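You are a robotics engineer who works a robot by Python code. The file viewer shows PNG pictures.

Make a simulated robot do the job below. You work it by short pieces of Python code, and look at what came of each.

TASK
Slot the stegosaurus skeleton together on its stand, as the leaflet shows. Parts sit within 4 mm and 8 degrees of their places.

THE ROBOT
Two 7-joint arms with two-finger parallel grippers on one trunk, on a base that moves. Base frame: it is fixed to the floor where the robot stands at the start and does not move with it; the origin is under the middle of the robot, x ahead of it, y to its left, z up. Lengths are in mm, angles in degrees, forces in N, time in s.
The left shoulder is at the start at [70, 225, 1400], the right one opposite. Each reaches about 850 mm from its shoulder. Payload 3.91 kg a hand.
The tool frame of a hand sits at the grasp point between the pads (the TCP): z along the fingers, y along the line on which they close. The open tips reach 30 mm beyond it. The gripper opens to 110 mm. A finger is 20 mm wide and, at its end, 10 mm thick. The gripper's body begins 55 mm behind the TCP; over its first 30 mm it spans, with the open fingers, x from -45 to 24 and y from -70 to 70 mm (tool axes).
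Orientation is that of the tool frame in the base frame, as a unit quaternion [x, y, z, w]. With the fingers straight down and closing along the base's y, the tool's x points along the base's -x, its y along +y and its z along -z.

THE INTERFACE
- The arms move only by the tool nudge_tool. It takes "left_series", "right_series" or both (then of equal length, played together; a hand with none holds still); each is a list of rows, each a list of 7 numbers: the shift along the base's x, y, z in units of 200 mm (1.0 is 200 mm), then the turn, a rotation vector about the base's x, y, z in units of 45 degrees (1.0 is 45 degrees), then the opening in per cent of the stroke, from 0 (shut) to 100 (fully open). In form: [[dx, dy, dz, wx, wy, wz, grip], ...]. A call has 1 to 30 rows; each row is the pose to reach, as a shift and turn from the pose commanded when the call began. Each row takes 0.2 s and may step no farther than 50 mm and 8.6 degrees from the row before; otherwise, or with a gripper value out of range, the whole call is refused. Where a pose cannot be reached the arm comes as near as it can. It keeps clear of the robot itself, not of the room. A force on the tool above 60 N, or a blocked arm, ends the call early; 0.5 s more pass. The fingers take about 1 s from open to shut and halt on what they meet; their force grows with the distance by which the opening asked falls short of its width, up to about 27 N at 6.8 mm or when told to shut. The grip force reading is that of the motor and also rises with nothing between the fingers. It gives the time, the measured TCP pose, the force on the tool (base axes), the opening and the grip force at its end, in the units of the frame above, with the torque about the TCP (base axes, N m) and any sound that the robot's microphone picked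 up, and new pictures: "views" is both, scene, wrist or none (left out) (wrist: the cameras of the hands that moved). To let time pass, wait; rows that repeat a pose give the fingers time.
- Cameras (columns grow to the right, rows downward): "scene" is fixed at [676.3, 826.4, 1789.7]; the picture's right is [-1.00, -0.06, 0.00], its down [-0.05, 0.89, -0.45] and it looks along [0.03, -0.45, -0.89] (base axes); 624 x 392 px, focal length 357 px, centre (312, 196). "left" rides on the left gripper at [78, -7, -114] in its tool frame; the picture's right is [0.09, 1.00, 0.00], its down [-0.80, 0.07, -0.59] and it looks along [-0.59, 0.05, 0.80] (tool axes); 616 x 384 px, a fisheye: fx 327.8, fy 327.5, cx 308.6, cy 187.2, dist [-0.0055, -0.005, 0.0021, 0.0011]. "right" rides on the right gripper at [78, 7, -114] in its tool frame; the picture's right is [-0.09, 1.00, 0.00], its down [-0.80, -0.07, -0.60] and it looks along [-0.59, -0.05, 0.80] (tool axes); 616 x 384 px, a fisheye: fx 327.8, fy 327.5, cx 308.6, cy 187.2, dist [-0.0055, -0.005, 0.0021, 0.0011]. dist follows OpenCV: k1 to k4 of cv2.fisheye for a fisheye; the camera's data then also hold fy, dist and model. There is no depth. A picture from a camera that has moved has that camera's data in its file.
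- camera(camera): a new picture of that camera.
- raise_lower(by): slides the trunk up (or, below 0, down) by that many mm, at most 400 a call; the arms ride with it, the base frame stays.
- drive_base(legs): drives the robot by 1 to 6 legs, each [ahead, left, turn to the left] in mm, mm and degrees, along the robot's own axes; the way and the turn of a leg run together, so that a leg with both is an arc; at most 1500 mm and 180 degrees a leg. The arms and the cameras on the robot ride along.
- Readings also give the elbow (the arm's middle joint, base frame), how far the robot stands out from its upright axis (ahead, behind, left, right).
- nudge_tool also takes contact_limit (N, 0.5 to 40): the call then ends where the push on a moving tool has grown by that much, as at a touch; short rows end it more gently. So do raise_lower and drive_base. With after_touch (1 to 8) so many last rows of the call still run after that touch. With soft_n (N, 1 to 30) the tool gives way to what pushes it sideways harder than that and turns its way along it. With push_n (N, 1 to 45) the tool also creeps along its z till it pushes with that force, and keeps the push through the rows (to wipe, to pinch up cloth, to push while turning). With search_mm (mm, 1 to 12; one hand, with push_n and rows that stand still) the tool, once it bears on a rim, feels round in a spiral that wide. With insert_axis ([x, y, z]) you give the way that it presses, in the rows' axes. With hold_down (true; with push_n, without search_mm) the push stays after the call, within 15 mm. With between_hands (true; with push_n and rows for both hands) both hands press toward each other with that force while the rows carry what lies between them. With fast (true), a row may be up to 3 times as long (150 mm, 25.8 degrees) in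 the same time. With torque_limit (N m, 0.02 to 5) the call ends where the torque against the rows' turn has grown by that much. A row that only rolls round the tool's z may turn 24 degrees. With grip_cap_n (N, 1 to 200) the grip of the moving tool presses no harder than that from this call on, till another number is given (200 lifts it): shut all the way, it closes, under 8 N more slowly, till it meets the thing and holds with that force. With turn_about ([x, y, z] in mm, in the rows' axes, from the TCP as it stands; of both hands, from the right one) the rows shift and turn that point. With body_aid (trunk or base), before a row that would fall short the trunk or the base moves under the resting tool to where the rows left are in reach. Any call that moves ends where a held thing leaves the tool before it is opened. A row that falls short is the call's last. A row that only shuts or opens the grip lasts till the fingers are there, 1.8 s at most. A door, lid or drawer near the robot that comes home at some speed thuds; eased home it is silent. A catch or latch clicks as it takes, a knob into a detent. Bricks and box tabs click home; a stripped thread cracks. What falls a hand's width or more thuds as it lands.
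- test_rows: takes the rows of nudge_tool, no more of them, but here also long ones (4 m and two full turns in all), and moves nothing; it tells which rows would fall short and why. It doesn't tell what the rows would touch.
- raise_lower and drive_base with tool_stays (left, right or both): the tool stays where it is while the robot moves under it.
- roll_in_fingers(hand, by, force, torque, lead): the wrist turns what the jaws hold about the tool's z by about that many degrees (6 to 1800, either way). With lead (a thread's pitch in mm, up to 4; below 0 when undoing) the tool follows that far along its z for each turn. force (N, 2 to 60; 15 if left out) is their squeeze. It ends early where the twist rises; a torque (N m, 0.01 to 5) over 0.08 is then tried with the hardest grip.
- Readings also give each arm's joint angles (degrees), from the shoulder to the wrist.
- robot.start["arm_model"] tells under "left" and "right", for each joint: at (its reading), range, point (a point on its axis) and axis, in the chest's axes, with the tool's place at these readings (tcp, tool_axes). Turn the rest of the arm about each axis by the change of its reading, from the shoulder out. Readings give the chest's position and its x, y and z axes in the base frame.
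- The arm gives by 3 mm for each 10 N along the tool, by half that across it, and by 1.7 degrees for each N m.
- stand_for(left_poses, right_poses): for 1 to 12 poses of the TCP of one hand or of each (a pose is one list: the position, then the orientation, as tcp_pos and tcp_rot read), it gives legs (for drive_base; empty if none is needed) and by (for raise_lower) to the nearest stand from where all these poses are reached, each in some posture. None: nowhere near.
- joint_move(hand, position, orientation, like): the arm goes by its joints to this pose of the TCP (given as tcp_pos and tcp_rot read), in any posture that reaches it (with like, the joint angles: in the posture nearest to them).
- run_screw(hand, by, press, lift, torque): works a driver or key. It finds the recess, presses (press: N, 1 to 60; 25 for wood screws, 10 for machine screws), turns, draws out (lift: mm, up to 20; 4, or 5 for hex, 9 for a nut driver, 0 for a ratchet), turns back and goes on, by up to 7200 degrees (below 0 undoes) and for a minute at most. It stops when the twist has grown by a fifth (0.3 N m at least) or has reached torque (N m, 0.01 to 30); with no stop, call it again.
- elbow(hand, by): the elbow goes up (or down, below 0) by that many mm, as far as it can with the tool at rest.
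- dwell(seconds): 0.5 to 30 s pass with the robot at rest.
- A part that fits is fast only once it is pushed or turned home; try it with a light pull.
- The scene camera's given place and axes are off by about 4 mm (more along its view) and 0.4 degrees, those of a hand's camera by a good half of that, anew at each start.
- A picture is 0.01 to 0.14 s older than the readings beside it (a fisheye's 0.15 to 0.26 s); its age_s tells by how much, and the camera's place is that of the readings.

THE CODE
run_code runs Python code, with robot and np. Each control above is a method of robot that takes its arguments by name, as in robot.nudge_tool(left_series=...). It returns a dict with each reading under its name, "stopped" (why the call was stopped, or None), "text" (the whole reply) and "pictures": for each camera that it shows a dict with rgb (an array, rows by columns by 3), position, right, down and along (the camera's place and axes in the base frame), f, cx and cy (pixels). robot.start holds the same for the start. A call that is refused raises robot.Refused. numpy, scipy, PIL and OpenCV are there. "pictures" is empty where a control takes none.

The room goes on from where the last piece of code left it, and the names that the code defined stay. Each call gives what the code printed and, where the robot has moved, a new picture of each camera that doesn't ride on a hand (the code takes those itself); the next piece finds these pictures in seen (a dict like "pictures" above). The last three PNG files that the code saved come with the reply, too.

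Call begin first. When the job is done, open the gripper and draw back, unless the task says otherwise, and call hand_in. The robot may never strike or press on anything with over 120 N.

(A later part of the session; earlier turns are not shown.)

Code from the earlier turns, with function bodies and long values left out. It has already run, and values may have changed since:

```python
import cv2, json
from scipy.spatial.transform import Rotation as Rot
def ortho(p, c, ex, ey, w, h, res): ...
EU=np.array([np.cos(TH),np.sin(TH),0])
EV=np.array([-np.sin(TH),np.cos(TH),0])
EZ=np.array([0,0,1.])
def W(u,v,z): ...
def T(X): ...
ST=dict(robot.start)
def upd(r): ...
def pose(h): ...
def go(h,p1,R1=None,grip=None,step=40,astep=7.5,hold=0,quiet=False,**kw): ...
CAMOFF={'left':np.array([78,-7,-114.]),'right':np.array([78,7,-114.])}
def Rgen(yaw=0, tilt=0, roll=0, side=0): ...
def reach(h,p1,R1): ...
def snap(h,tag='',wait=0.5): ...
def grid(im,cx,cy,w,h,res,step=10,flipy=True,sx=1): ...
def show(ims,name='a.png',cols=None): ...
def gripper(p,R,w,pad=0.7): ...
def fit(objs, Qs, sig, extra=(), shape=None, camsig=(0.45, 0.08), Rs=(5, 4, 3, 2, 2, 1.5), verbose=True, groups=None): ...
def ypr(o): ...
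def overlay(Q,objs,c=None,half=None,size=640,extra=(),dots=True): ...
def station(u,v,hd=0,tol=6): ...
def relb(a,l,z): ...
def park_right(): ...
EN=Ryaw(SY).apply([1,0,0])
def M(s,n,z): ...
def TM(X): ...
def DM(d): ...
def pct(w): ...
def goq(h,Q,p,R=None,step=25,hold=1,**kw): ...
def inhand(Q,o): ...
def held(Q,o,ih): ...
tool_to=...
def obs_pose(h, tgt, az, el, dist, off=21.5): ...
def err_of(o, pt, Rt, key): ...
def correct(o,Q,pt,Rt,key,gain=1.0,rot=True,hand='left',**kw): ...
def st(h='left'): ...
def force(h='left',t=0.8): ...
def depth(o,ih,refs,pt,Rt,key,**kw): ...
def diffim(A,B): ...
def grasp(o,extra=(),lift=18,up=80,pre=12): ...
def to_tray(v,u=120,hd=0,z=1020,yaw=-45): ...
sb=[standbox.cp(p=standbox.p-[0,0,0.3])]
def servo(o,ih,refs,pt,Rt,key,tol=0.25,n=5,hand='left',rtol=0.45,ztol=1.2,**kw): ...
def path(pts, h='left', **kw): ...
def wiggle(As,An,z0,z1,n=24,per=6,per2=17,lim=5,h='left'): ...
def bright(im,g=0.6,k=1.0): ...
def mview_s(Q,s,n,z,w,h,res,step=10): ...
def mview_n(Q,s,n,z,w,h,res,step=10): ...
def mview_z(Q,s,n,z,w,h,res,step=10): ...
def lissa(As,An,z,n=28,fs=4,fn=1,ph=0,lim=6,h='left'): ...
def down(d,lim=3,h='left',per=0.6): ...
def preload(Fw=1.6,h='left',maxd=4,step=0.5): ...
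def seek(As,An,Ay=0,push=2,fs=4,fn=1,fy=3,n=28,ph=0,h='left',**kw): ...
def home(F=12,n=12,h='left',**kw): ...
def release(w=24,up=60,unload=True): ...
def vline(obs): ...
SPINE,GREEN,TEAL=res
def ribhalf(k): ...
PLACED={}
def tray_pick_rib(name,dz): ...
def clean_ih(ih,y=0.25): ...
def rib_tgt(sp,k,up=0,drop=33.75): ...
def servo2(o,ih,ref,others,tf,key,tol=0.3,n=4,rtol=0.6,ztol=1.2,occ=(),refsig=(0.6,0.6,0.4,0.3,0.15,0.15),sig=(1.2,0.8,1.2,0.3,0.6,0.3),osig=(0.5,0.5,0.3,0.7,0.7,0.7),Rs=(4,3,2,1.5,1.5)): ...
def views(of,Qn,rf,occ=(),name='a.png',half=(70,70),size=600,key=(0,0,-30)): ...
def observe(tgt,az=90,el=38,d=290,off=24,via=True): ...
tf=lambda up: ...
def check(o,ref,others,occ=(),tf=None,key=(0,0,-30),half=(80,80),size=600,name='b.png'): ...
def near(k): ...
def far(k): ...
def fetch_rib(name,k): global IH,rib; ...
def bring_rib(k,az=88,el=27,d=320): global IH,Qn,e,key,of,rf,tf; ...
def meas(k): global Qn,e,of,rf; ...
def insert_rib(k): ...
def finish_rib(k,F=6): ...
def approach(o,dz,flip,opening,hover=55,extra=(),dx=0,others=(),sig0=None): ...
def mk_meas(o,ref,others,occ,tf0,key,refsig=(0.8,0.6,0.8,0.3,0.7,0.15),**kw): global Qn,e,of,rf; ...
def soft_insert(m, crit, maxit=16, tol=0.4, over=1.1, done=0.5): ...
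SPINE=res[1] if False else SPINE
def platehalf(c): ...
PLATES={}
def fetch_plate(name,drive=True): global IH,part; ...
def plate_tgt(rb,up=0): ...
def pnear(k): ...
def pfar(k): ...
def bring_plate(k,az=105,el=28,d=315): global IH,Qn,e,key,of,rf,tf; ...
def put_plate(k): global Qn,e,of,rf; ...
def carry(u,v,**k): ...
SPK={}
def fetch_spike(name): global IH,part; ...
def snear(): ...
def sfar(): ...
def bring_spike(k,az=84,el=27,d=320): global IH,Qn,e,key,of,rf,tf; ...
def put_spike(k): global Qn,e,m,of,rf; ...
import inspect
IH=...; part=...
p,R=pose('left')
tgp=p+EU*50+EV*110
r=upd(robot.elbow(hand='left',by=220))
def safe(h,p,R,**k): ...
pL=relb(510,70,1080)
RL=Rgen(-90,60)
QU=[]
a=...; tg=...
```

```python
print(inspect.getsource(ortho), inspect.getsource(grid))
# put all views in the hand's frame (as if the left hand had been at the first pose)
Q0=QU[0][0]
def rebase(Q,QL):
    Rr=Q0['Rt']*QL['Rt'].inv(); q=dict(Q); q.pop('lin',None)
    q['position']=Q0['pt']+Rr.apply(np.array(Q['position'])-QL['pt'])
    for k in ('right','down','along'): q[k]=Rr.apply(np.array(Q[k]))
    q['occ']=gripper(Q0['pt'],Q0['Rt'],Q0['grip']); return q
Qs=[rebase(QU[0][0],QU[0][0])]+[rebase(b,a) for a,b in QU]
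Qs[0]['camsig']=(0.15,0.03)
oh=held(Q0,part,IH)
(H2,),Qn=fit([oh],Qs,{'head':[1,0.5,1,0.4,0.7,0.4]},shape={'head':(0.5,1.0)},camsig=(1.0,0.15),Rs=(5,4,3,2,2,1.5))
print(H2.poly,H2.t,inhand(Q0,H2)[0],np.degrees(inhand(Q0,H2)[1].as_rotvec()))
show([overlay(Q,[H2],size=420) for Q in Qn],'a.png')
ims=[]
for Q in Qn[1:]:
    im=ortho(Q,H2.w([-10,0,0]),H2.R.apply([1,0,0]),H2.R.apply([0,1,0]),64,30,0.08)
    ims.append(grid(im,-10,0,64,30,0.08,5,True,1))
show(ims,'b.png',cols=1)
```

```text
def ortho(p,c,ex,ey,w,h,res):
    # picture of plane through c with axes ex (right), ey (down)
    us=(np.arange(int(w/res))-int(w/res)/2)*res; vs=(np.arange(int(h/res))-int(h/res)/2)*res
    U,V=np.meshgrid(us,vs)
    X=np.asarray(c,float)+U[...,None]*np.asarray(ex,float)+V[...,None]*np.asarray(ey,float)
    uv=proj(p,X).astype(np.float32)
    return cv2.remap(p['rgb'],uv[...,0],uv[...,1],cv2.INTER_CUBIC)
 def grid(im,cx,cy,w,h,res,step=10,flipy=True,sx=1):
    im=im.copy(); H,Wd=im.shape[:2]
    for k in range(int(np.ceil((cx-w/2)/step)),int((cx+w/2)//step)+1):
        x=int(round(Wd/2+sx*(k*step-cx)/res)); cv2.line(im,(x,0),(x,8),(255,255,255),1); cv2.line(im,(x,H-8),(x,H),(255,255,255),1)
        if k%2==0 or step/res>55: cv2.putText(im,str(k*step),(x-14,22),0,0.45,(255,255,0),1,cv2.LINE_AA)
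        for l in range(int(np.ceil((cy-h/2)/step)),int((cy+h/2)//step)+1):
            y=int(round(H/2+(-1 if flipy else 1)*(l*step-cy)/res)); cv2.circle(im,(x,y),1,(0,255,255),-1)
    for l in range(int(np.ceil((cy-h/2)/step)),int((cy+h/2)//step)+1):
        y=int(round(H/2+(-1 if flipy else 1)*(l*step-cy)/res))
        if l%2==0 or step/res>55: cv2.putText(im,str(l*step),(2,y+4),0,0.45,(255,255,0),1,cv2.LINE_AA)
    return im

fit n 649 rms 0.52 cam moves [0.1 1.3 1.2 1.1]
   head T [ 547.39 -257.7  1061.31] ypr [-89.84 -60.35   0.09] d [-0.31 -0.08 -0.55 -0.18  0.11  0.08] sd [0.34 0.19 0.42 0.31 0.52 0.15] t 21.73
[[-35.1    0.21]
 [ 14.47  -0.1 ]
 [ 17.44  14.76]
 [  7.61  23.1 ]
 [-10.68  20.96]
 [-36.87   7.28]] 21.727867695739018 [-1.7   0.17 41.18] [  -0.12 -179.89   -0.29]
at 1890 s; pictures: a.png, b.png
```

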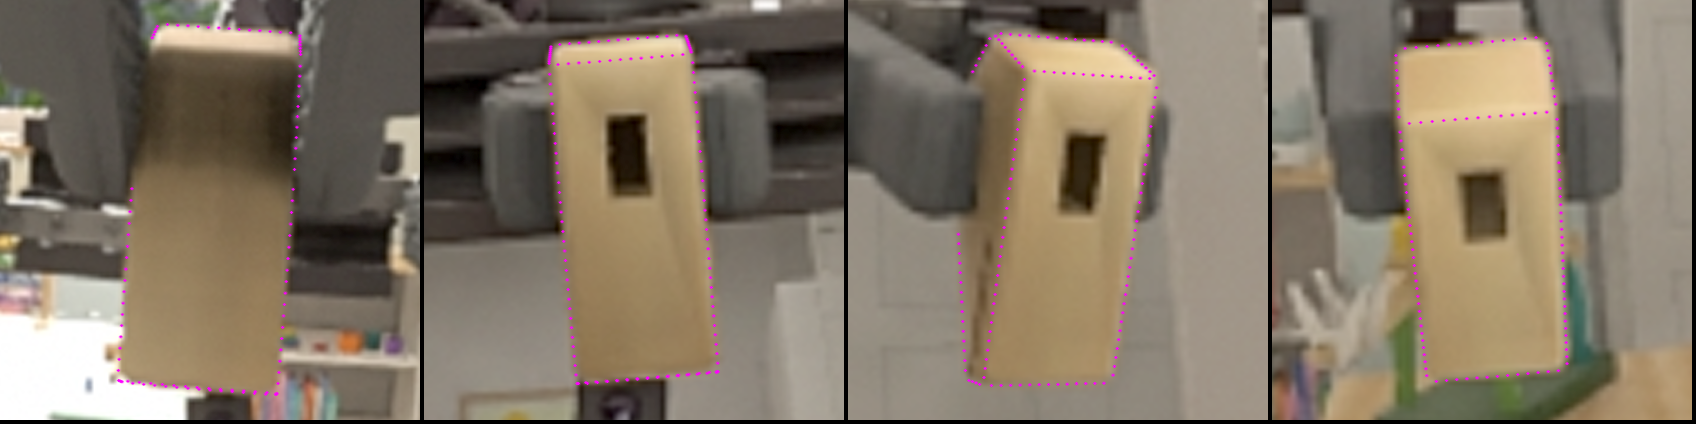

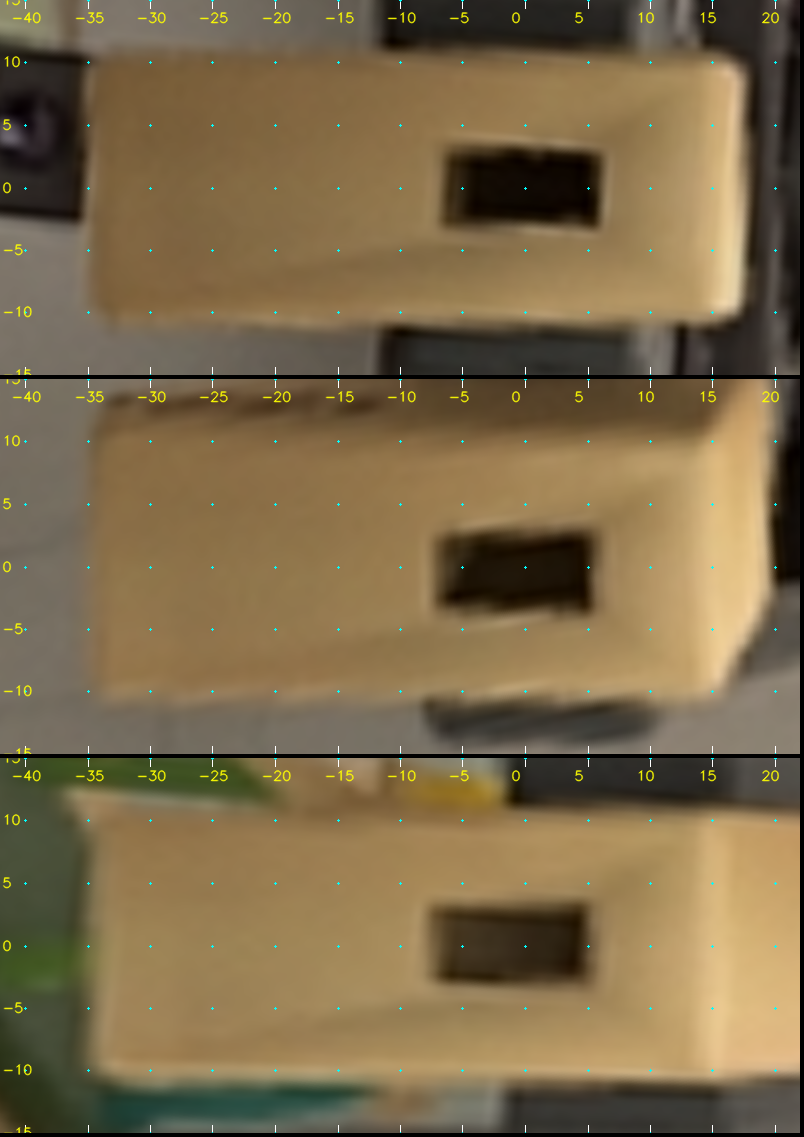

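```python
IH=inhand(Q0,H2); part=H2.cp()
po,Ro=obs_pose('right',tg,90,0,340,24); safe('right',po,Ro,quiet=True)
print(safe('right',relb(480,-270,1060),Rgen(0,40),quiet=True))
print(safe('left',relb(510,170,1070),Rgen(-45,30),quiet=True), safe('left',relb(510,150,1060),Rgen(-60),quiet=True), ST['left_joint angles'])
P=SPINE.poly; print(P[(P[:,0]>100)])
```

```text
True
left T [ 549.19 -117.5  1066.7 ] z [ 0.35 -0.36 -0.86] y [ 0.71  0.7  -0.  ] F [-0.2   0.98  0.  ] w 21.7 gf 26.6 J [  91   55 -120  106  -31   -8   90] stop None
   err 3.7 0.4
True True [95.4, 26.5, -121.1, 86.3, -61.9, 6.3, 90.6]
[[183.21 -30.14]
 [176.32 -30.1 ]
 [176.15 -15.69]
 [164.51 -15.38]
 [163.83 -29.96]
 [146.7  -29.7 ]
 [100.57   4.35]
 [140.83 -45.83]
 [169.96 -44.89]
 [182.99 -39.02]]
at 1898 s; pictures: scene
```

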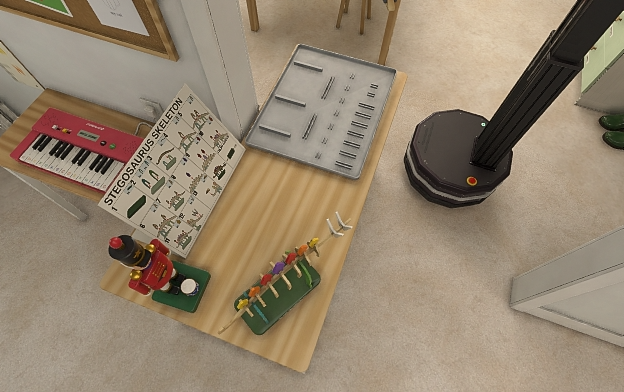

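```python
def head_tgt(sp,up=0):
    Rr=sp.R*Rot.from_euler('y',0.45,degrees=True)*Rot.from_euler('z',180,degrees=True)
    return sp.w([170.2,0,-30.0])+Rr.apply([0.1,0,0])+[0,0,up],Rr
print(safe('left',relb(500,160,1090),Rgen(-100),quiet=True))
station(35,500); station(118,765)
pt,Rt=head_tgt(SPINE); p,R=tool_to(pt+[0,0,40],Rt,IH); print(T(p),DM(R.apply([1,0,0])),T(pose('left')[0]),T(pose('right')[0]))
print(reach('left',np.array([p[0],p[1],1090]),R), reach('left',p,R))
po,Ro=obs_pose('right',pt+[0,0,12],108,22,270,24); print(T(po),T(po+Ro.apply(CAMOFF['right'])),reach('right',po,Ro))
```

```text
True
base [ 30.97 498.46] 0.0
base [120.88 767.68] 0.0
[637.64 967.99 930.08] [ 1.  0. -0.] [ 620.03  918.43 1094.2 ] [ 600.77  488.97 1063.  ]
(True, 'every row is in reach') (True, 'every row is in reach')
[679.36 859.03 934.23] [714.52 728.19 962.05] (False, 'right hand would fall short: row 15 (row 15: the arm is stretched; short by 14.0 mm and 4.0 degrees; the last pose is in reach with the trunk moved by -150.0 mm; with body_aid the robot looks for a place from which the rows are in reach)')
at 1908 s; pictures: scene
```

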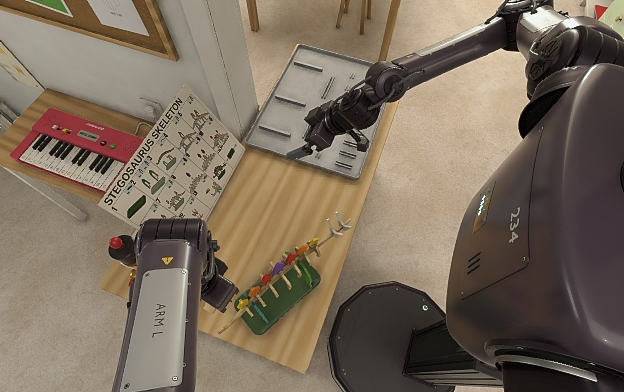

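```python
from scipy.spatial import cKDTree
def pts_of(o,step=4):
    P=o.poly; out=[]
    for a,b in zip(P,np.roll(P,-1,0)):
        n=max(1,int(np.linalg.norm(b-a)/step))
        for i in range(n):
            q=a+(b-a)*i/n
            for y in np.linspace(-o.t/2,o.t/2,max(2,int(o.t/8))): out.append([q[0],y,q[1]])
    return o.p+o.R.apply(np.array(out))
ALL=[SPINE,GREEN,TEAL]+list(PLACED.values())+list(PLATES.values())+list(SPK.values())
tree=cKDTree(np.vstack([pts_of(o) for o in ALL]))
nut=cKDTree(np.array([W(852,903,z) for z in range(750,1111,10)]))
def gpts(p,R,w,h): 
    X=np.vstack([pts_of(o) for o in gripper(p,R,w)]); c=p+R.apply(CAMOFF[h])
    return np.vstack([X,c+np.array([[a,b,d] for a in (-22,22) for b in (-22,22) for d in (-22,22)])])
GL=cKDTree(gpts(p,R,22,'left')); print('left clear',tree.query(gpts(p-[0,0,40],R,32,'left'))[0].min())
for az,el,d,off,w in [(108,28,320,24,110),(108,30,300,22,60),(105,30,310,24,110),(100,30,300,22,60),(112,33,300,22,60),(112,33,280,22,60),(108,25,300,22,60),(108,28,280,22,60)]:
    po,Ro=obs_pose('right',pt+[0,0,12],az,el,d,off); X=gpts(po,Ro,w,'right')
    print(az,el,d,off,w,'model',round(tree.query(X)[0].min()),'nut',round(nut.query(X)[0].min()),'left',round(GL.query(X)[0].min()),'umax',round(max(T(x)[0] for x in X)),reach('right',po,Ro)[0])
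```

```text
left clear 13.272273832893948
108 28 320 24 110 model 44 nut 100 left 61 umax 811 True
108 30 300 22 60 model 47 nut 98 left 33 umax 804 True
105 30 310 24 110 model 29 nut 105 left 47 umax 793 True
100 30 300 22 60 model 33 nut 116 left 34 umax 770 True
112 33 300 22 60 model 52 nut 89 left 27 umax 814 True
112 33 280 22 60 model 38 nut 89 left 10 umax 808 False
108 25 300 22 60 model 48 nut 99 left 45 umax 810 True
108 28 280 22 60 model 36 nut 98 left 26 umax 801 True
at 1908 s; pictures: scene
```

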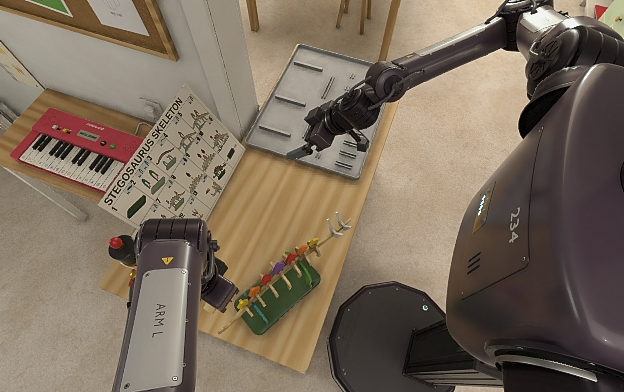

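```python
for k,o in enumerate(gripper(p-[0,0,40],R,32)):
    X=pts_of(o); dd,ii=tree.query(X); j=dd.argmin(); print(k,dd[j],TM(X[j]),TM(tree.data[ii[j]]))
print(np.array([TM(x) for x in PLATES[1].w(np.c_[PLATES[1].poly[:,0],0*PLATES[1].poly[:,0],PLATES[1].poly[:,1]])]))
```

```text
0 13.6779321419082 [161.17 -16.48 859.32] [164.24  -3.17 858.61]
1 13.272273832893948 [161.11  15.32 859.47] [164.23   2.45 858.62]
2 31.20144379496939 [126.44  -1.03 943.13] [ 99.59  -2.96 927.36]
[[ 97.27  -0.08 930.91]
 [108.69  -0.15 913.01]
 [105.45  -0.29 903.42]
 [104.25  -0.45 890.46]
 [ 97.99  -0.52 890.4 ]
 [ 97.92  -0.44 897.9 ]
 [ 91.42  -0.51 897.83]
 [ 91.49  -0.6  890.33]
 [ 85.24  -0.67 890.27]
 [ 83.77  -0.54 903.2 ]
 [ 80.34  -0.47 912.73]
 [ 91.4   -0.14 930.85]]
at 1908 s; pictures: none, as the robot has not moved
```

```python
a=safe('left',np.array([p[0],p[1],1090]),R,quiet=True)
a=a and safe('left',p+[0,0,50],R,quiet=True,step=25)
a=a and safe('left',p,R,step=6,hold=2,contact_limit=2.5,quiet=True)
po,Ro=obs_pose('right',pt+[0,0,14],108,25,300,22)
a=a and safe('right',po+[0,0,90]-EV*80,Ro,grip=pct(64),quiet=True)
a=a and safe('right',po,Ro,step=20,hold=2,quiet=True)
print(a)
if a:
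    hnear=lambda:[PLACED[1],PLATES[1],TEAL]
    hfar=lambda:[GREEN]+[o for j,o in PLACED.items() if j!=1]+[o for j,o in PLATES.items() if j!=1]
    key=np.array([0,0,0.]); tf=lambda up:(lambda sp:head_tgt(sp,up))
    of,Qn,rf,e=servo2(part,IH,SPINE,hnear(),tf(40),key,n=0,occ=hfar(),tol=0.8,refsig=(1.2,1.2,1.0,0.4,0.5,0.3),rtol=0.9,Rs=(6,4,3,2,1.5,1.5))
    print(TM(rf[0].p),ypr(rf[0]))
    views(of,Qn,rf,hfar(),'a.png',half=(100,70),size=750,key=(0,0,-12))
```

```text
left T [634.52 969.45 929.2 ] z [ 0. -0. -1.] y [ 0.89 -0.46  0.  ] F [ 0.15 -0.48  0.1 ] w 21.7 gf 27.1 J [  80   26 -126   70  -48    4   21] stop None
   err 3.6 0.2
right T [688.26 840.6  958.8 ] z [-0.21  0.65 -0.73] y [-0.95 -0.31 -0.  ] F [-0.79 -0.14 -0.3 ] w 64.4 gf 0.0 J [  63  -14 -131    9  -22   61   46] stop None
   err 3.4 0.2
True
err [ 0.74 -5.08 -1.26] rot [-0.12 -0.23 -0.05] ih [-1.35  0.11 41.03]
[ -0.16  -0.15 877.44] [62.33 -0.61  0.19]
at 1922 s; pictures: scene, a.png
```

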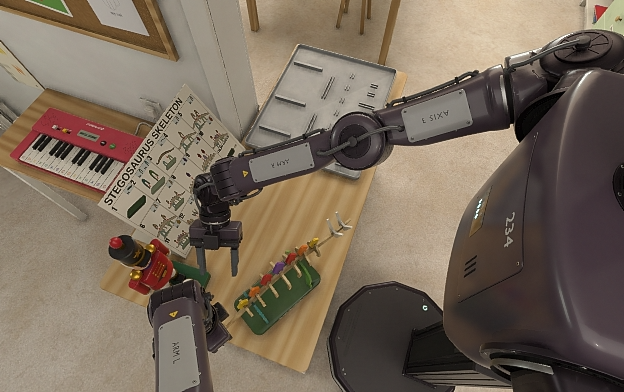

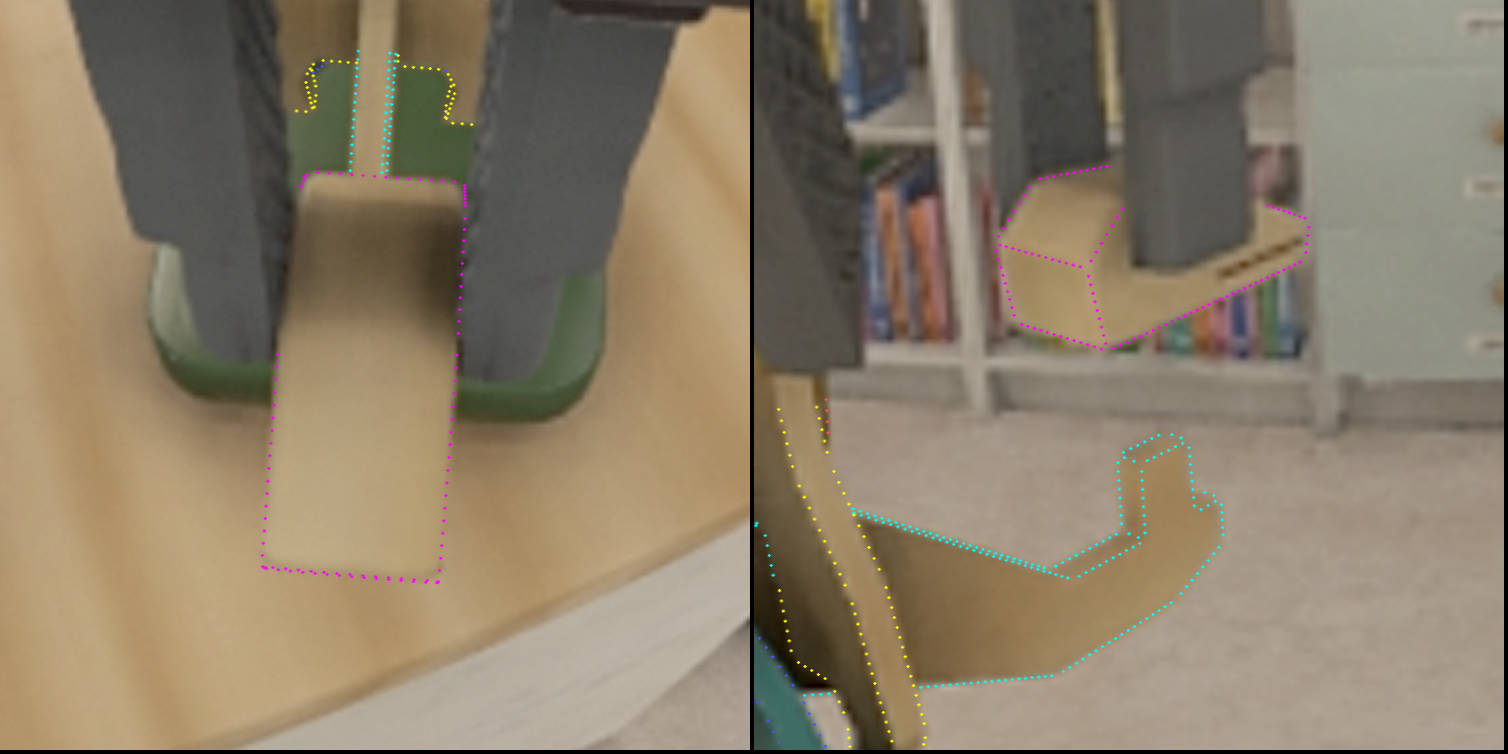

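```python
IH=inhand(Qn[0],of); SP0=SPINE; SPINE=rf[0].cp()
HSIG=(0.8,0.8,0.8,0.3,0.5,0.25)
of,Qn,rf,e=servo2(part,IH,SPINE,hnear(),tf(26),key,n=1,occ=hfar(),tol=0.6,refsig=HSIG,rtol=0.9)
of,Qn,rf,e=servo2(part,IH,SPINE,hnear(),tf(18.3),key,n=4,occ=hfar(),tol=0.35,refsig=HSIG,rtol=0.9)
print(TM(rf[0].p),ypr(rf[0]))
views(of,Qn,rf,hfar(),'a.png',half=(100,50),size=750,key=(0,0,-3))
```

```text
err [ 0.68 -4.98 12.8 ] rot [-0.29 -0.03 -0.12] ih [-1.38  0.09 41.09]
err [-0.11 -0.21  1.96] rot [-0.37 -0.12  0.02] ih [-1.33  0.15 41.08]
err [-0.13 -0.21  9.64] rot [-0.33 -0.11  0.08] ih [-1.38  0.16 41.15]
err [0.07 0.8  1.52] rot [-0.33  0.05  0.04] ih [-1.1   0.11 40.78]
err [ 0.83 -0.12 -0.15] rot [-0.35  0.22 -0.1 ] ih [-1.51  0.08 41.35]
err [-0.62 -0.26 -0.51] rot [-0.29  0.15 -0.  ] ih [-1.06  0.08 40.72]
err [-0.29  0.2   0.14] rot [-0.31  0.19  0.05] ih [-1.39  0.13 41.2 ]
[ -0.14  -0.04 877.5 ] [62.32 -0.59  0.34]
at 1932 s; pictures: scene, a.png
```

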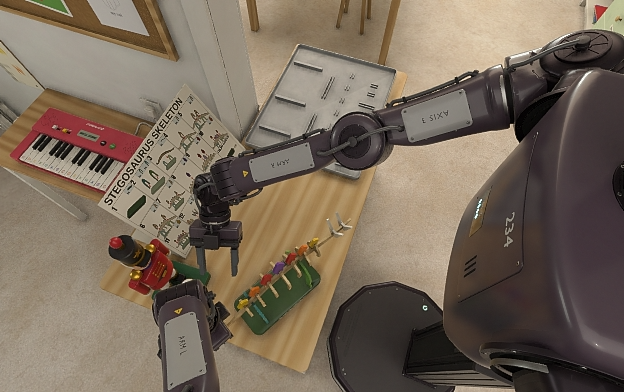

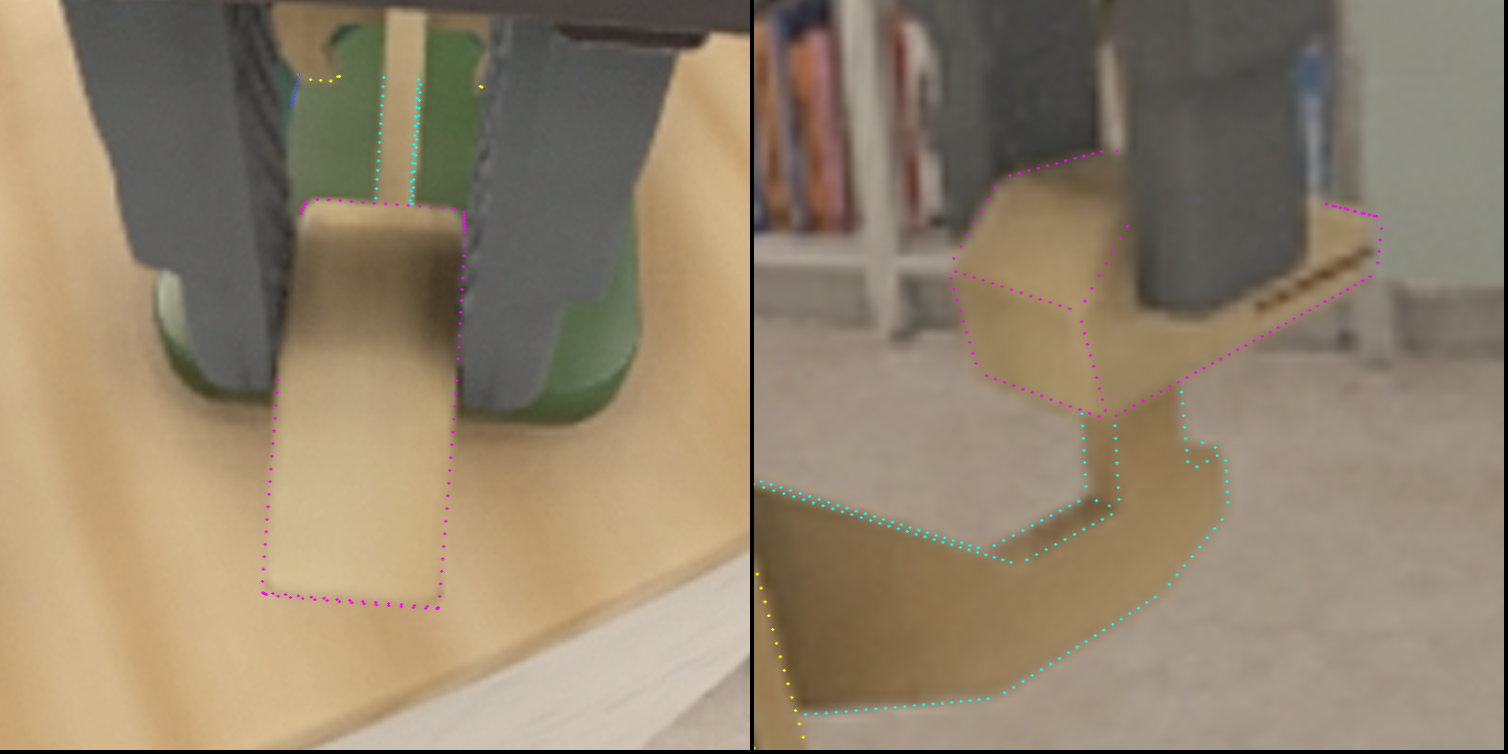

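```python
SPINE=rf[0].cp()
m=mk_meas(part,SPINE,hnear(),hfar(),tf(0),key,refsig=(0.8,0.8,0.8,0.3,0.7,0.25))
e,sag=m()
for i in range(7):
    if e[2]<11.5 or sag[2]<-0.8: break
    cs=-0.6*e[0]*(abs(e[0])>0.45); cn=-0.6*e[1]*(abs(e[1])>0.45)
    if cs or cn: path([(cs/2,cn/2,0),(cs,cn,0),(cs,cn,0)])
    okk=down(1.6 if e[2]>17 else 1.1,lim=1.8,per=0.4)
    e,sag=m()
views(of,Qn,rf,hfar(),'a.png',half=(100,50),size=750,key=(0,0,-3))
```

```text
err [-0.48  0.17 18.48] rot [-0.45  0.21  0.01] ih [-1.39  0.11 41.21]
      ref moved [ 0.01 -0.03  0.03] pitch -0.57 F [ 0.34  0.13 -0.35]
err [ 0.68 -0.47 16.43] rot [-0.41  0.13 -0.09] ih [-1.04  0.06 40.68]
      ref moved [-0.05 -0.24 -0.15] pitch -0.54 F [ 0.04  0.04 -0.22]
err [ 0.18  0.08 15.98] rot [-0.44  0.17 -0.1 ] ih [-1.    0.05 40.59]
      ref moved [-0.06 -0.27 -0.13] pitch -0.54 F [ 0.06 -0.08 -0.24]
err [-1.01  0.13 15.23] rot [-0.29  0.24 -0.1 ] ih [-1.3   0.08 41.07]
      ref moved [-0.03 -0.06 -0.1 ] pitch -0.5 F [0.2  0.17 1.45]
err [-0.34 -0.02 15.31] rot [-0.09  1.08 -0.36] ih [-1.32  0.04 41.1 ]
      ref moved [ 0.9  -0.42 -2.18] pitch 0.41 F [-0.01  0.14  2.09]
at 1941 s; pictures: scene, a.png
```

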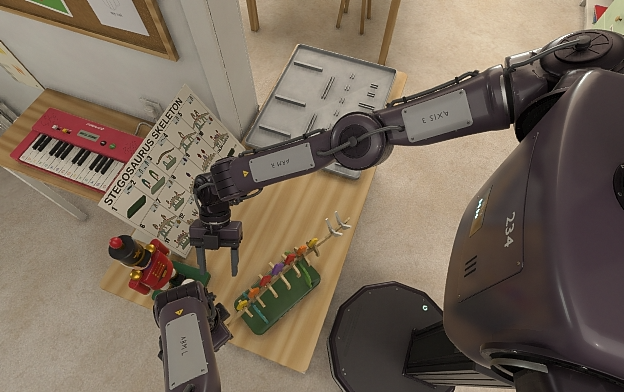

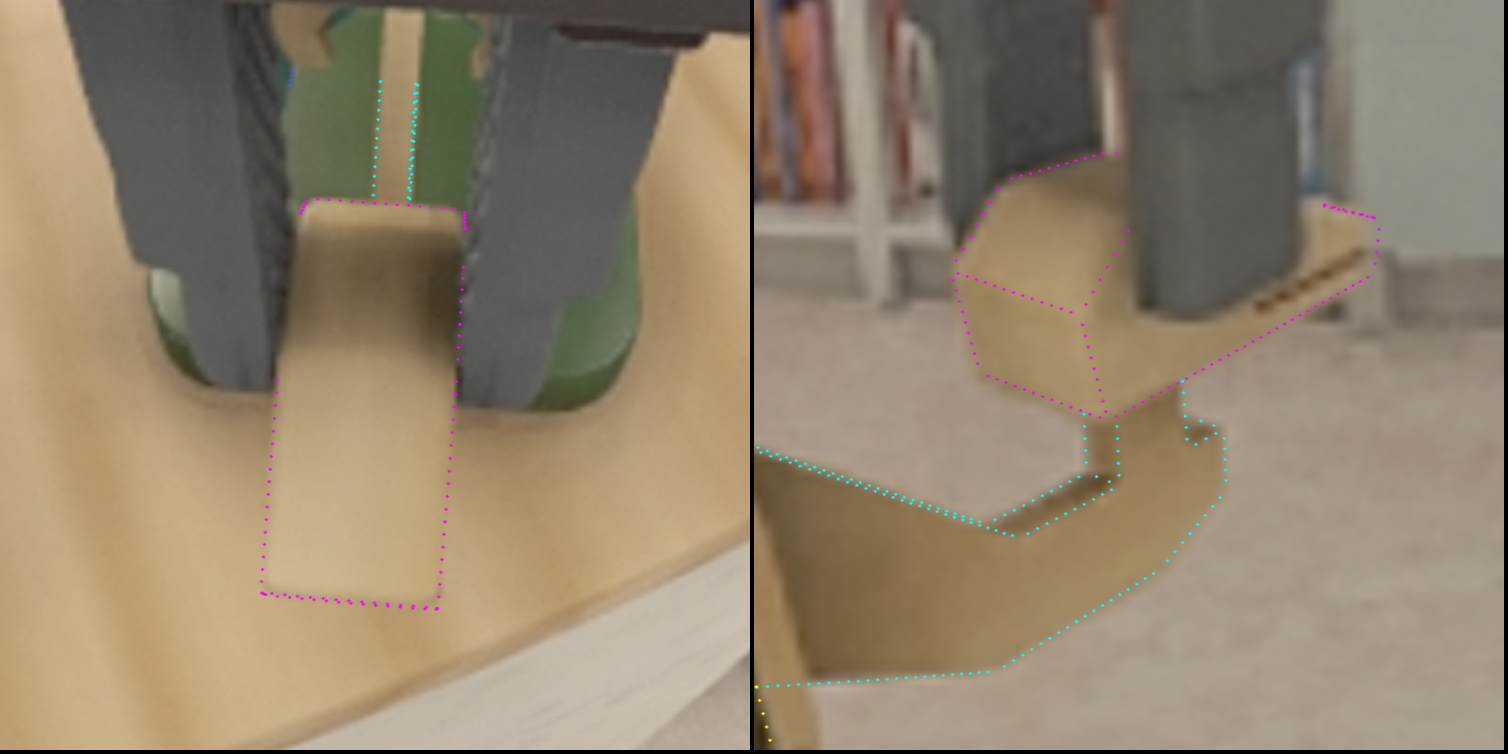

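```python
path([(0,0,0.4),(0.1,0,0.8),(0.2,0,1.2),(0.2,0,1.2)])
e,sag=m()
def slide(A=0.9,B=0.9,dz=0,n=20,fs=2,fn=1,cs=0,cn=0):
    return path([(cs+A*np.sin(2*np.pi*fs*i/n),cn+B*np.sin(2*np.pi*fn*i/n),dz) for i in range(1,n+1)]+[(cs,cn,dz)],contact_limit=3)
if e[2]>14.6:
    r=slide(cs=-0.5*e[0],cn=-0.5*e[1]); print(r['stopped']); e,sag=m()
views(of,Qn,rf,hfar(),'a.png',half=(100,50),size=750,key=(0,0,-3))
```

```text
err [-1.09 -0.16 15.17] rot [-0.26  0.43 -0.48] ih [-1.6   0.11 41.48]
      ref moved [ 0.69 -1.04 -0.83] pitch -0.27 F [ 0.05 -0.06  1.48]
None
err [ 1.75 -0.36 14.35] rot [-0.36  0.06 -0.19] ih [-1.2   0.06 40.91]
      ref moved [ 0.01 -0.52 -0.01] pitch -0.61 F [-0.13 -0.11  0.  ]
at 1948 s; pictures: scene, a.png
```

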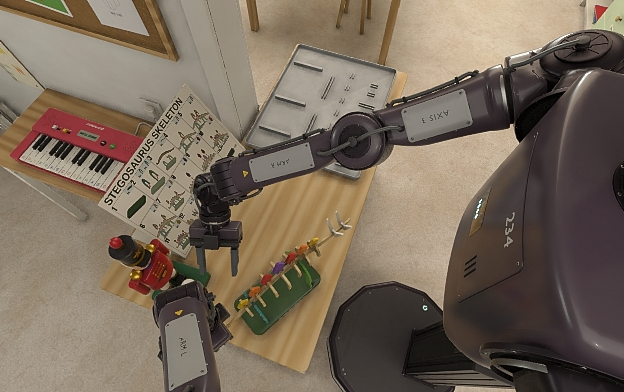

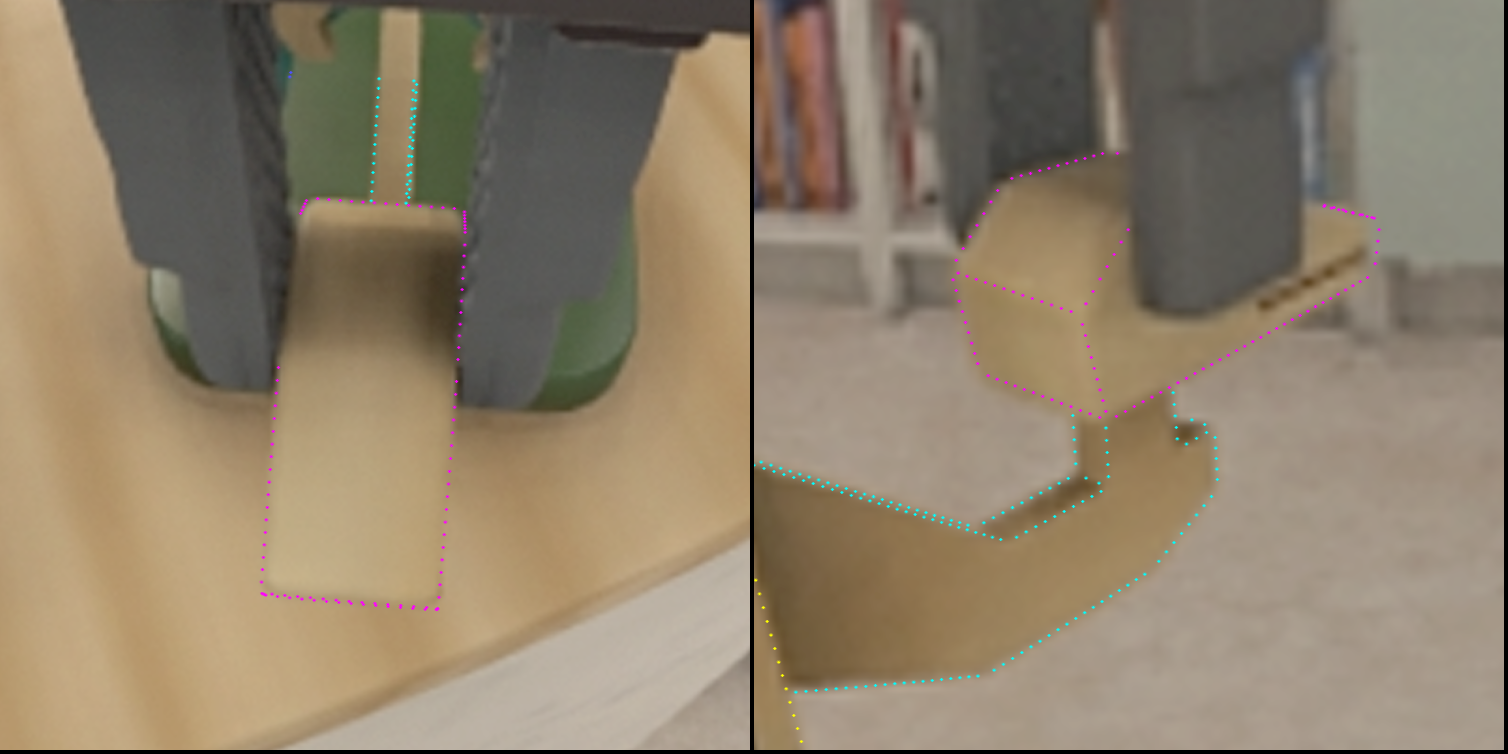

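```python
for i in range(12):
    if e[2]<1.6 or sag[2]<-0.8: break
    d=1.0 if e[2]>13 else min(2.0,max(0.7,e[2]-1.4))
    okk=down(d,lim=1.8,per=0.4)
    e,sag=m()
views(of,Qn,rf,hfar(),'a.png',half=(100,50),size=750,key=(0,0,-3))
```

```text
err [ 0.32 -0.11 12.87] rot [-0.45 -0.01 -0.08] ih [-1.31  0.1  41.09]
      ref moved [-0.08  0.02  0.46] pitch -0.68 F [-0.16 -0.1  -0.17]
err [ 0.75 -0.45 11.34] rot [-0.47  0.27 -0.09] ih [-1.51  0.08 41.37]
      ref moved [ 0.15  0.11 -0.07] pitch -0.6 F [-0.14  0.1  -0.11]
err [ 0.46 -0.29  8.71] rot [-0.42 -0.04 -0.01] ih [-1.29  0.07 41.03]
      ref moved [-0.08  0.16  0.12] pitch -0.61 F [ 0.28 -0.1  -0.44]
err [ 0.77 -0.26  6.24] rot [-0.49  0.02 -0.14] ih [-1.72  0.1  41.63]
      ref moved [ 0.18  0.01 -0.1 ] pitch -0.58 F [ 0.26 -0.34 -0.56]
err [ 0.81 -0.38  4.94] rot [-0.47 -0.22 -0.09] ih [-1.51  0.08 41.31]
      ref moved [-0.03  0.43  0.23] pitch -0.64 F [-0.08  0.45 -0.17]
err [ 0.7  -0.49  3.46] rot [-0.42 -0.12 -0.11] ih [-1.38  0.07 41.12]
      ref moved [0.06 0.18 0.07] pitch -0.61 F [-0.03 -0.19 -0.14]
err [ 0.86 -0.63  1.43] rot [-0.42 -0.06 -0.17] ih [-1.56  0.09 41.4 ]
      ref moved [ 0.1  -0.28 -0.09] pitch -0.58 F [ 0.05  0.04 -0.23]
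at 1962 s; pictures: scene, a.png
```

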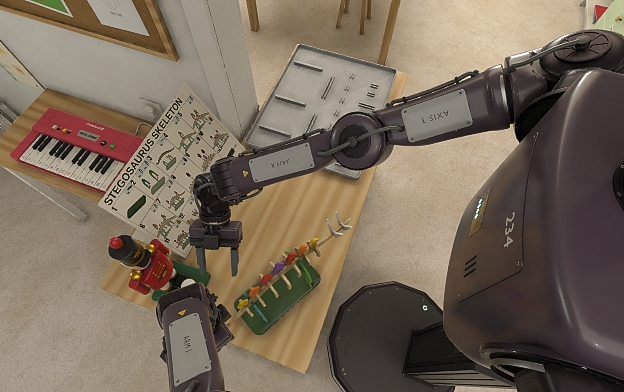

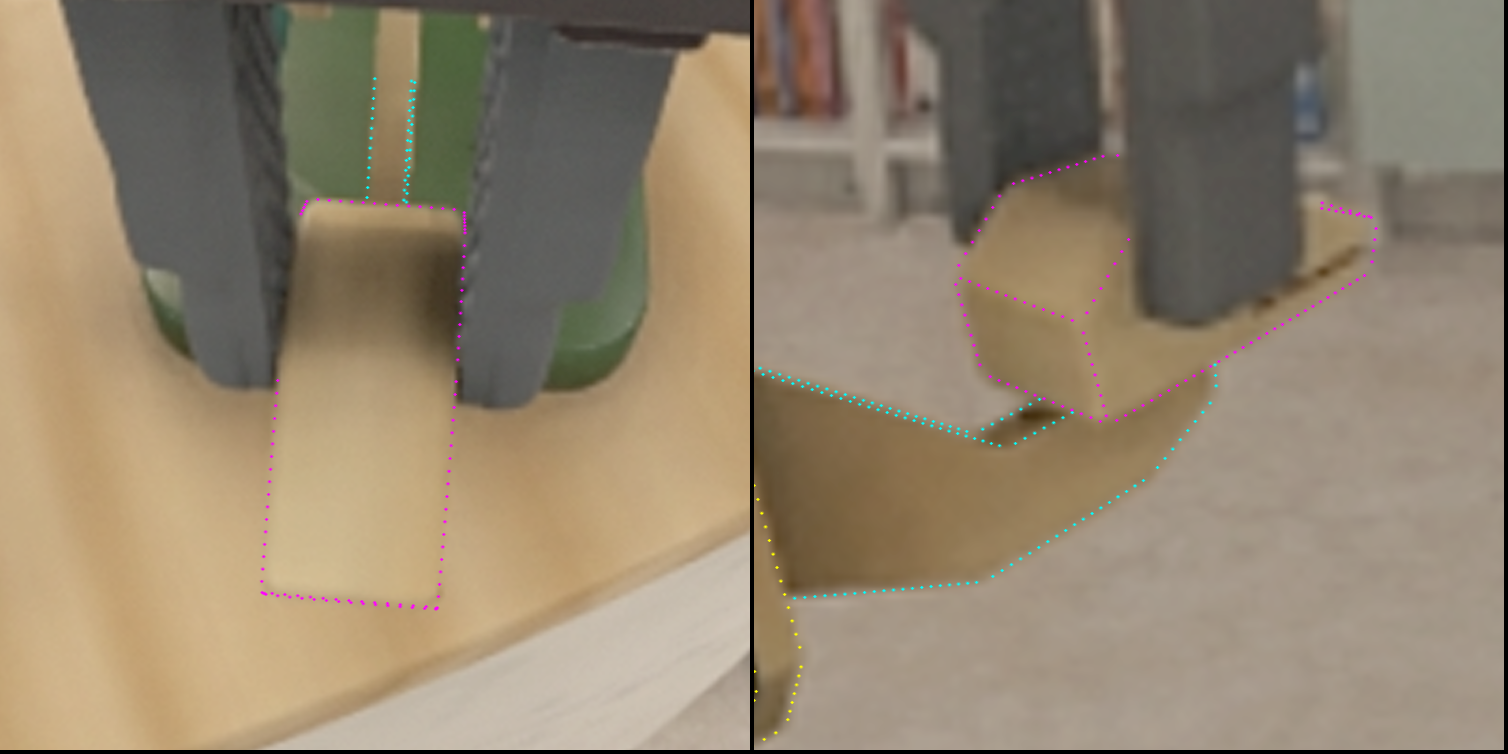

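```python
down(0.7,lim=1.8,per=0.35); e,sag=m()
if sag[2]<-1.2: path([(0,0,0.4),(0,0,0.8),(0,0,0.8)]); e,sag=m()
release(w=34,up=45,unload=False)
res=check(of,SPINE,hnear(),occ=hfar(),tf=tf(0),key=(0,0,0),half=(90,55),size=700); HEADP=res[0]; print(TM(HEADP.p),ypr(HEADP))
```

```text
err [ 0.85 -0.51  1.13] rot [-0.43 -0.1  -0.18] ih [-1.8   0.08 41.76]
      ref moved [ 0.21 -0.21  0.06] pitch -0.63 F [-0.52 -0.1  -0.23]
  TM [173.41  -0.89 892.1 ] F [ 0.18  0.02 -0.04] Tq [0.01 0.02 0.01] w 33.4 stop None 
final err [ 1.04 -0.73  1.49] [0.3  2.99 0.75]
ref [  0.02  -0.27 877.38] [62.38 -0.56  0.45]
[171.45  -0.57 850.54] [-116.88    3.1    -0.74]
at 1968 s; pictures: scene, b.png
```

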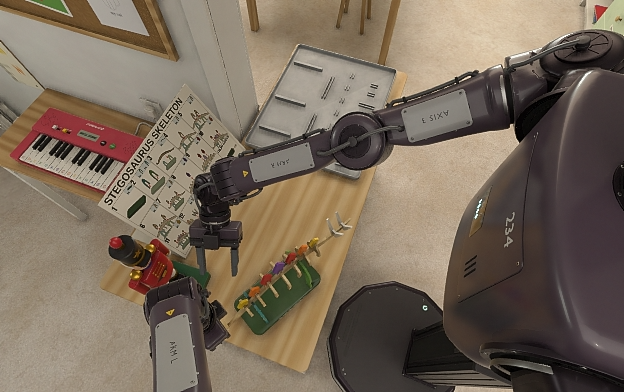

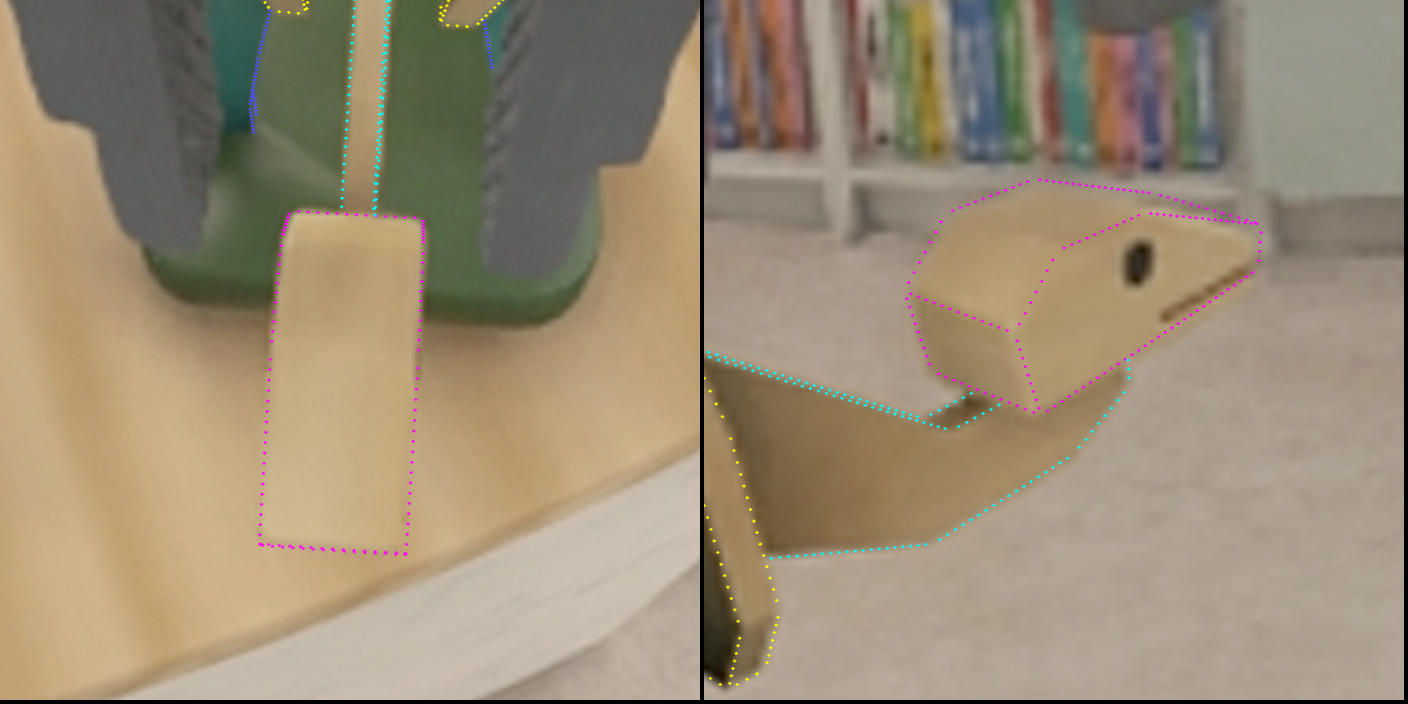

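```python
pr,Rr=pose('right')
print(safe('right',pr+[0,0,90]-EV*80,Rr,step=25,quiet=True), safe('right',relb(480,-270,1080),Rgen(0,40),grip=100,quiet=True))
pl,Rl=pose('left'); print(safe('left',np.array([pl[0],pl[1],1060]),Rl,grip=100,quiet=True,step=25))
ALL.append(HEADP); tree=cKDTree(np.vstack([pts_of(o) for o in ALL]))
VW=[(HEADP.w([-10,0,5]),-27.4,14,235,22),(HEADP.w([-10,0,5]),-27.4,30,235,22),(M(60,0,860),-27.4,22,300,24),(M(-40,0,870),-27.4,25,330,24)]
for tgt,az,el,d,off in VW:
    po,Ro=obs_pose('left',tgt,az,el,d,off); X=gpts(po,Ro,110,'left')
    print(T(po),T(po+Ro.apply(CAMOFF['left'])),'model',round(tree.query(X)[0].min()),'zmin',round(X[:,2].min()),reach('left',po,Ro))
```

```text
True True
True
[ 565.38 1023.79  909.02] [ 439.58 1081.12  912.93] model 50 zmin 882 (True, 'every row is in reach')
[ 581.43 1015.47  931.77] [ 461.33 1069.84  973.58] model 42 zmin 901 (True, 'every row is in reach')
[463.17 940.29 944.56] [339.83 996.34 972.38] model 81 zmin 915 (True, 'every row is in reach')
[397.12 861.9  974.6 ] [ 275.23  917.19 1009.46] model 118 zmin 944 (True, 'every row is in reach')
at 1976 s; pictures: scene
```

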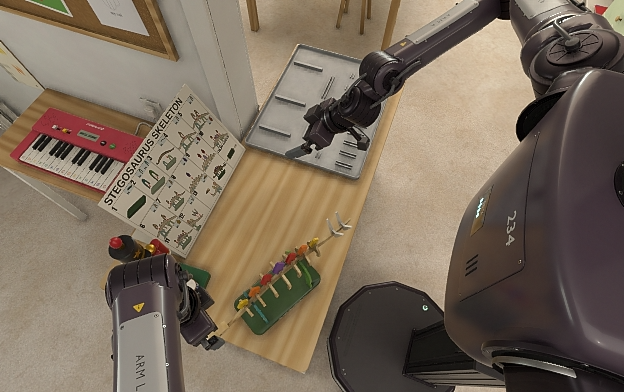

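```python
QF=[]
po,Ro=obs_pose('left',*VW[0])
a=safe('left',np.r_[(po-EN*40)[:2],1060],Ro,quiet=True)
a=a and safe('left',po-EN*40,Ro,quiet=True,step=25)
for i in (0,2,3):
    po,Ro=obs_pose('left',*VW[i])
    a=a and safe('left',po,Ro,quiet=True,step=20,hold=2)
    if not a: break
    Q=snap('left','final'); Q['occ']=gripper(Q['pt'],Q['Rt'],Q['grip']); QF.append(Q)
print(a)
res,Qn=fit([HEADP,SPINE],[QF[0]],{'head':[1.5,0.3,1.5,0.3,3,0.3],'spine':[0.6,0.3,0.6,0.1,0.15,0.1]},extra=hnear()+hfar()+sb,camsig=(1,0.15))
print(err_of(res[0],*head_tgt(res[1]),np.zeros(3)))
show([overlay(Qn[0],res,c=res[0].w([-5,0,0]),half=60,size=720,extra=hnear()),overlay(Qn[0],res,c=res[0].w([-5,0,0]),half=60,size=720,dots=False)],'a.png')
show([cv2.resize(np.ascontiguousarray(Q['rgb'][:230][::-1,::-1]),None,fx=2.6,fy=2.6,interpolation=cv2.INTER_CUBIC) for Q in QF[1:]],'b.png',cols=1)
```

```text
left T [ 566.93 1022.34  911.3 ] z [ 0.72 -0.37 -0.59] y [0.46 0.89 0.  ] F [0.86 0.27 0.1 ] w 110.0 gf 0.1 J [  49   59 -122   89   34   -9   72] stop None
   err 3.1 0.2
left T [399.1  864.07 974.  ] z [ 0.58 -0.3  -0.76] y [0.46 0.89 0.  ] F [ 0.64  0.3  -0.3 ] w 110.0 gf 0.0 J [  37   54 -122  123   45  -46   44] stop None
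   err 3.0 0.5
True
fit n 506 rms 0.58 cam moves [1.7]
   head T [637.15 966.92 850.13] ypr [-116.74    1.39   -0.43] d [ 0.77 -0.08 -0.37  0.31 -1.72  0.11] sd [0.54 0.29 0.56 0.28 0.42 0.29] t 21.73
   spine T [559.21 815.34 877.41] ypr [62.34 -0.41  0.34] d [ 0.4   0.05 -0.09 -0.    0.18  0.02] sd [0.5  0.29 0.51 0.1  0.11 0.1 ] t 5.62
(array([ 0.14, -1.14,  1.5 ]), array([0.09, 1.42, 0.91]))
at 1988 s; pictures: scene, a.png, b.png
```

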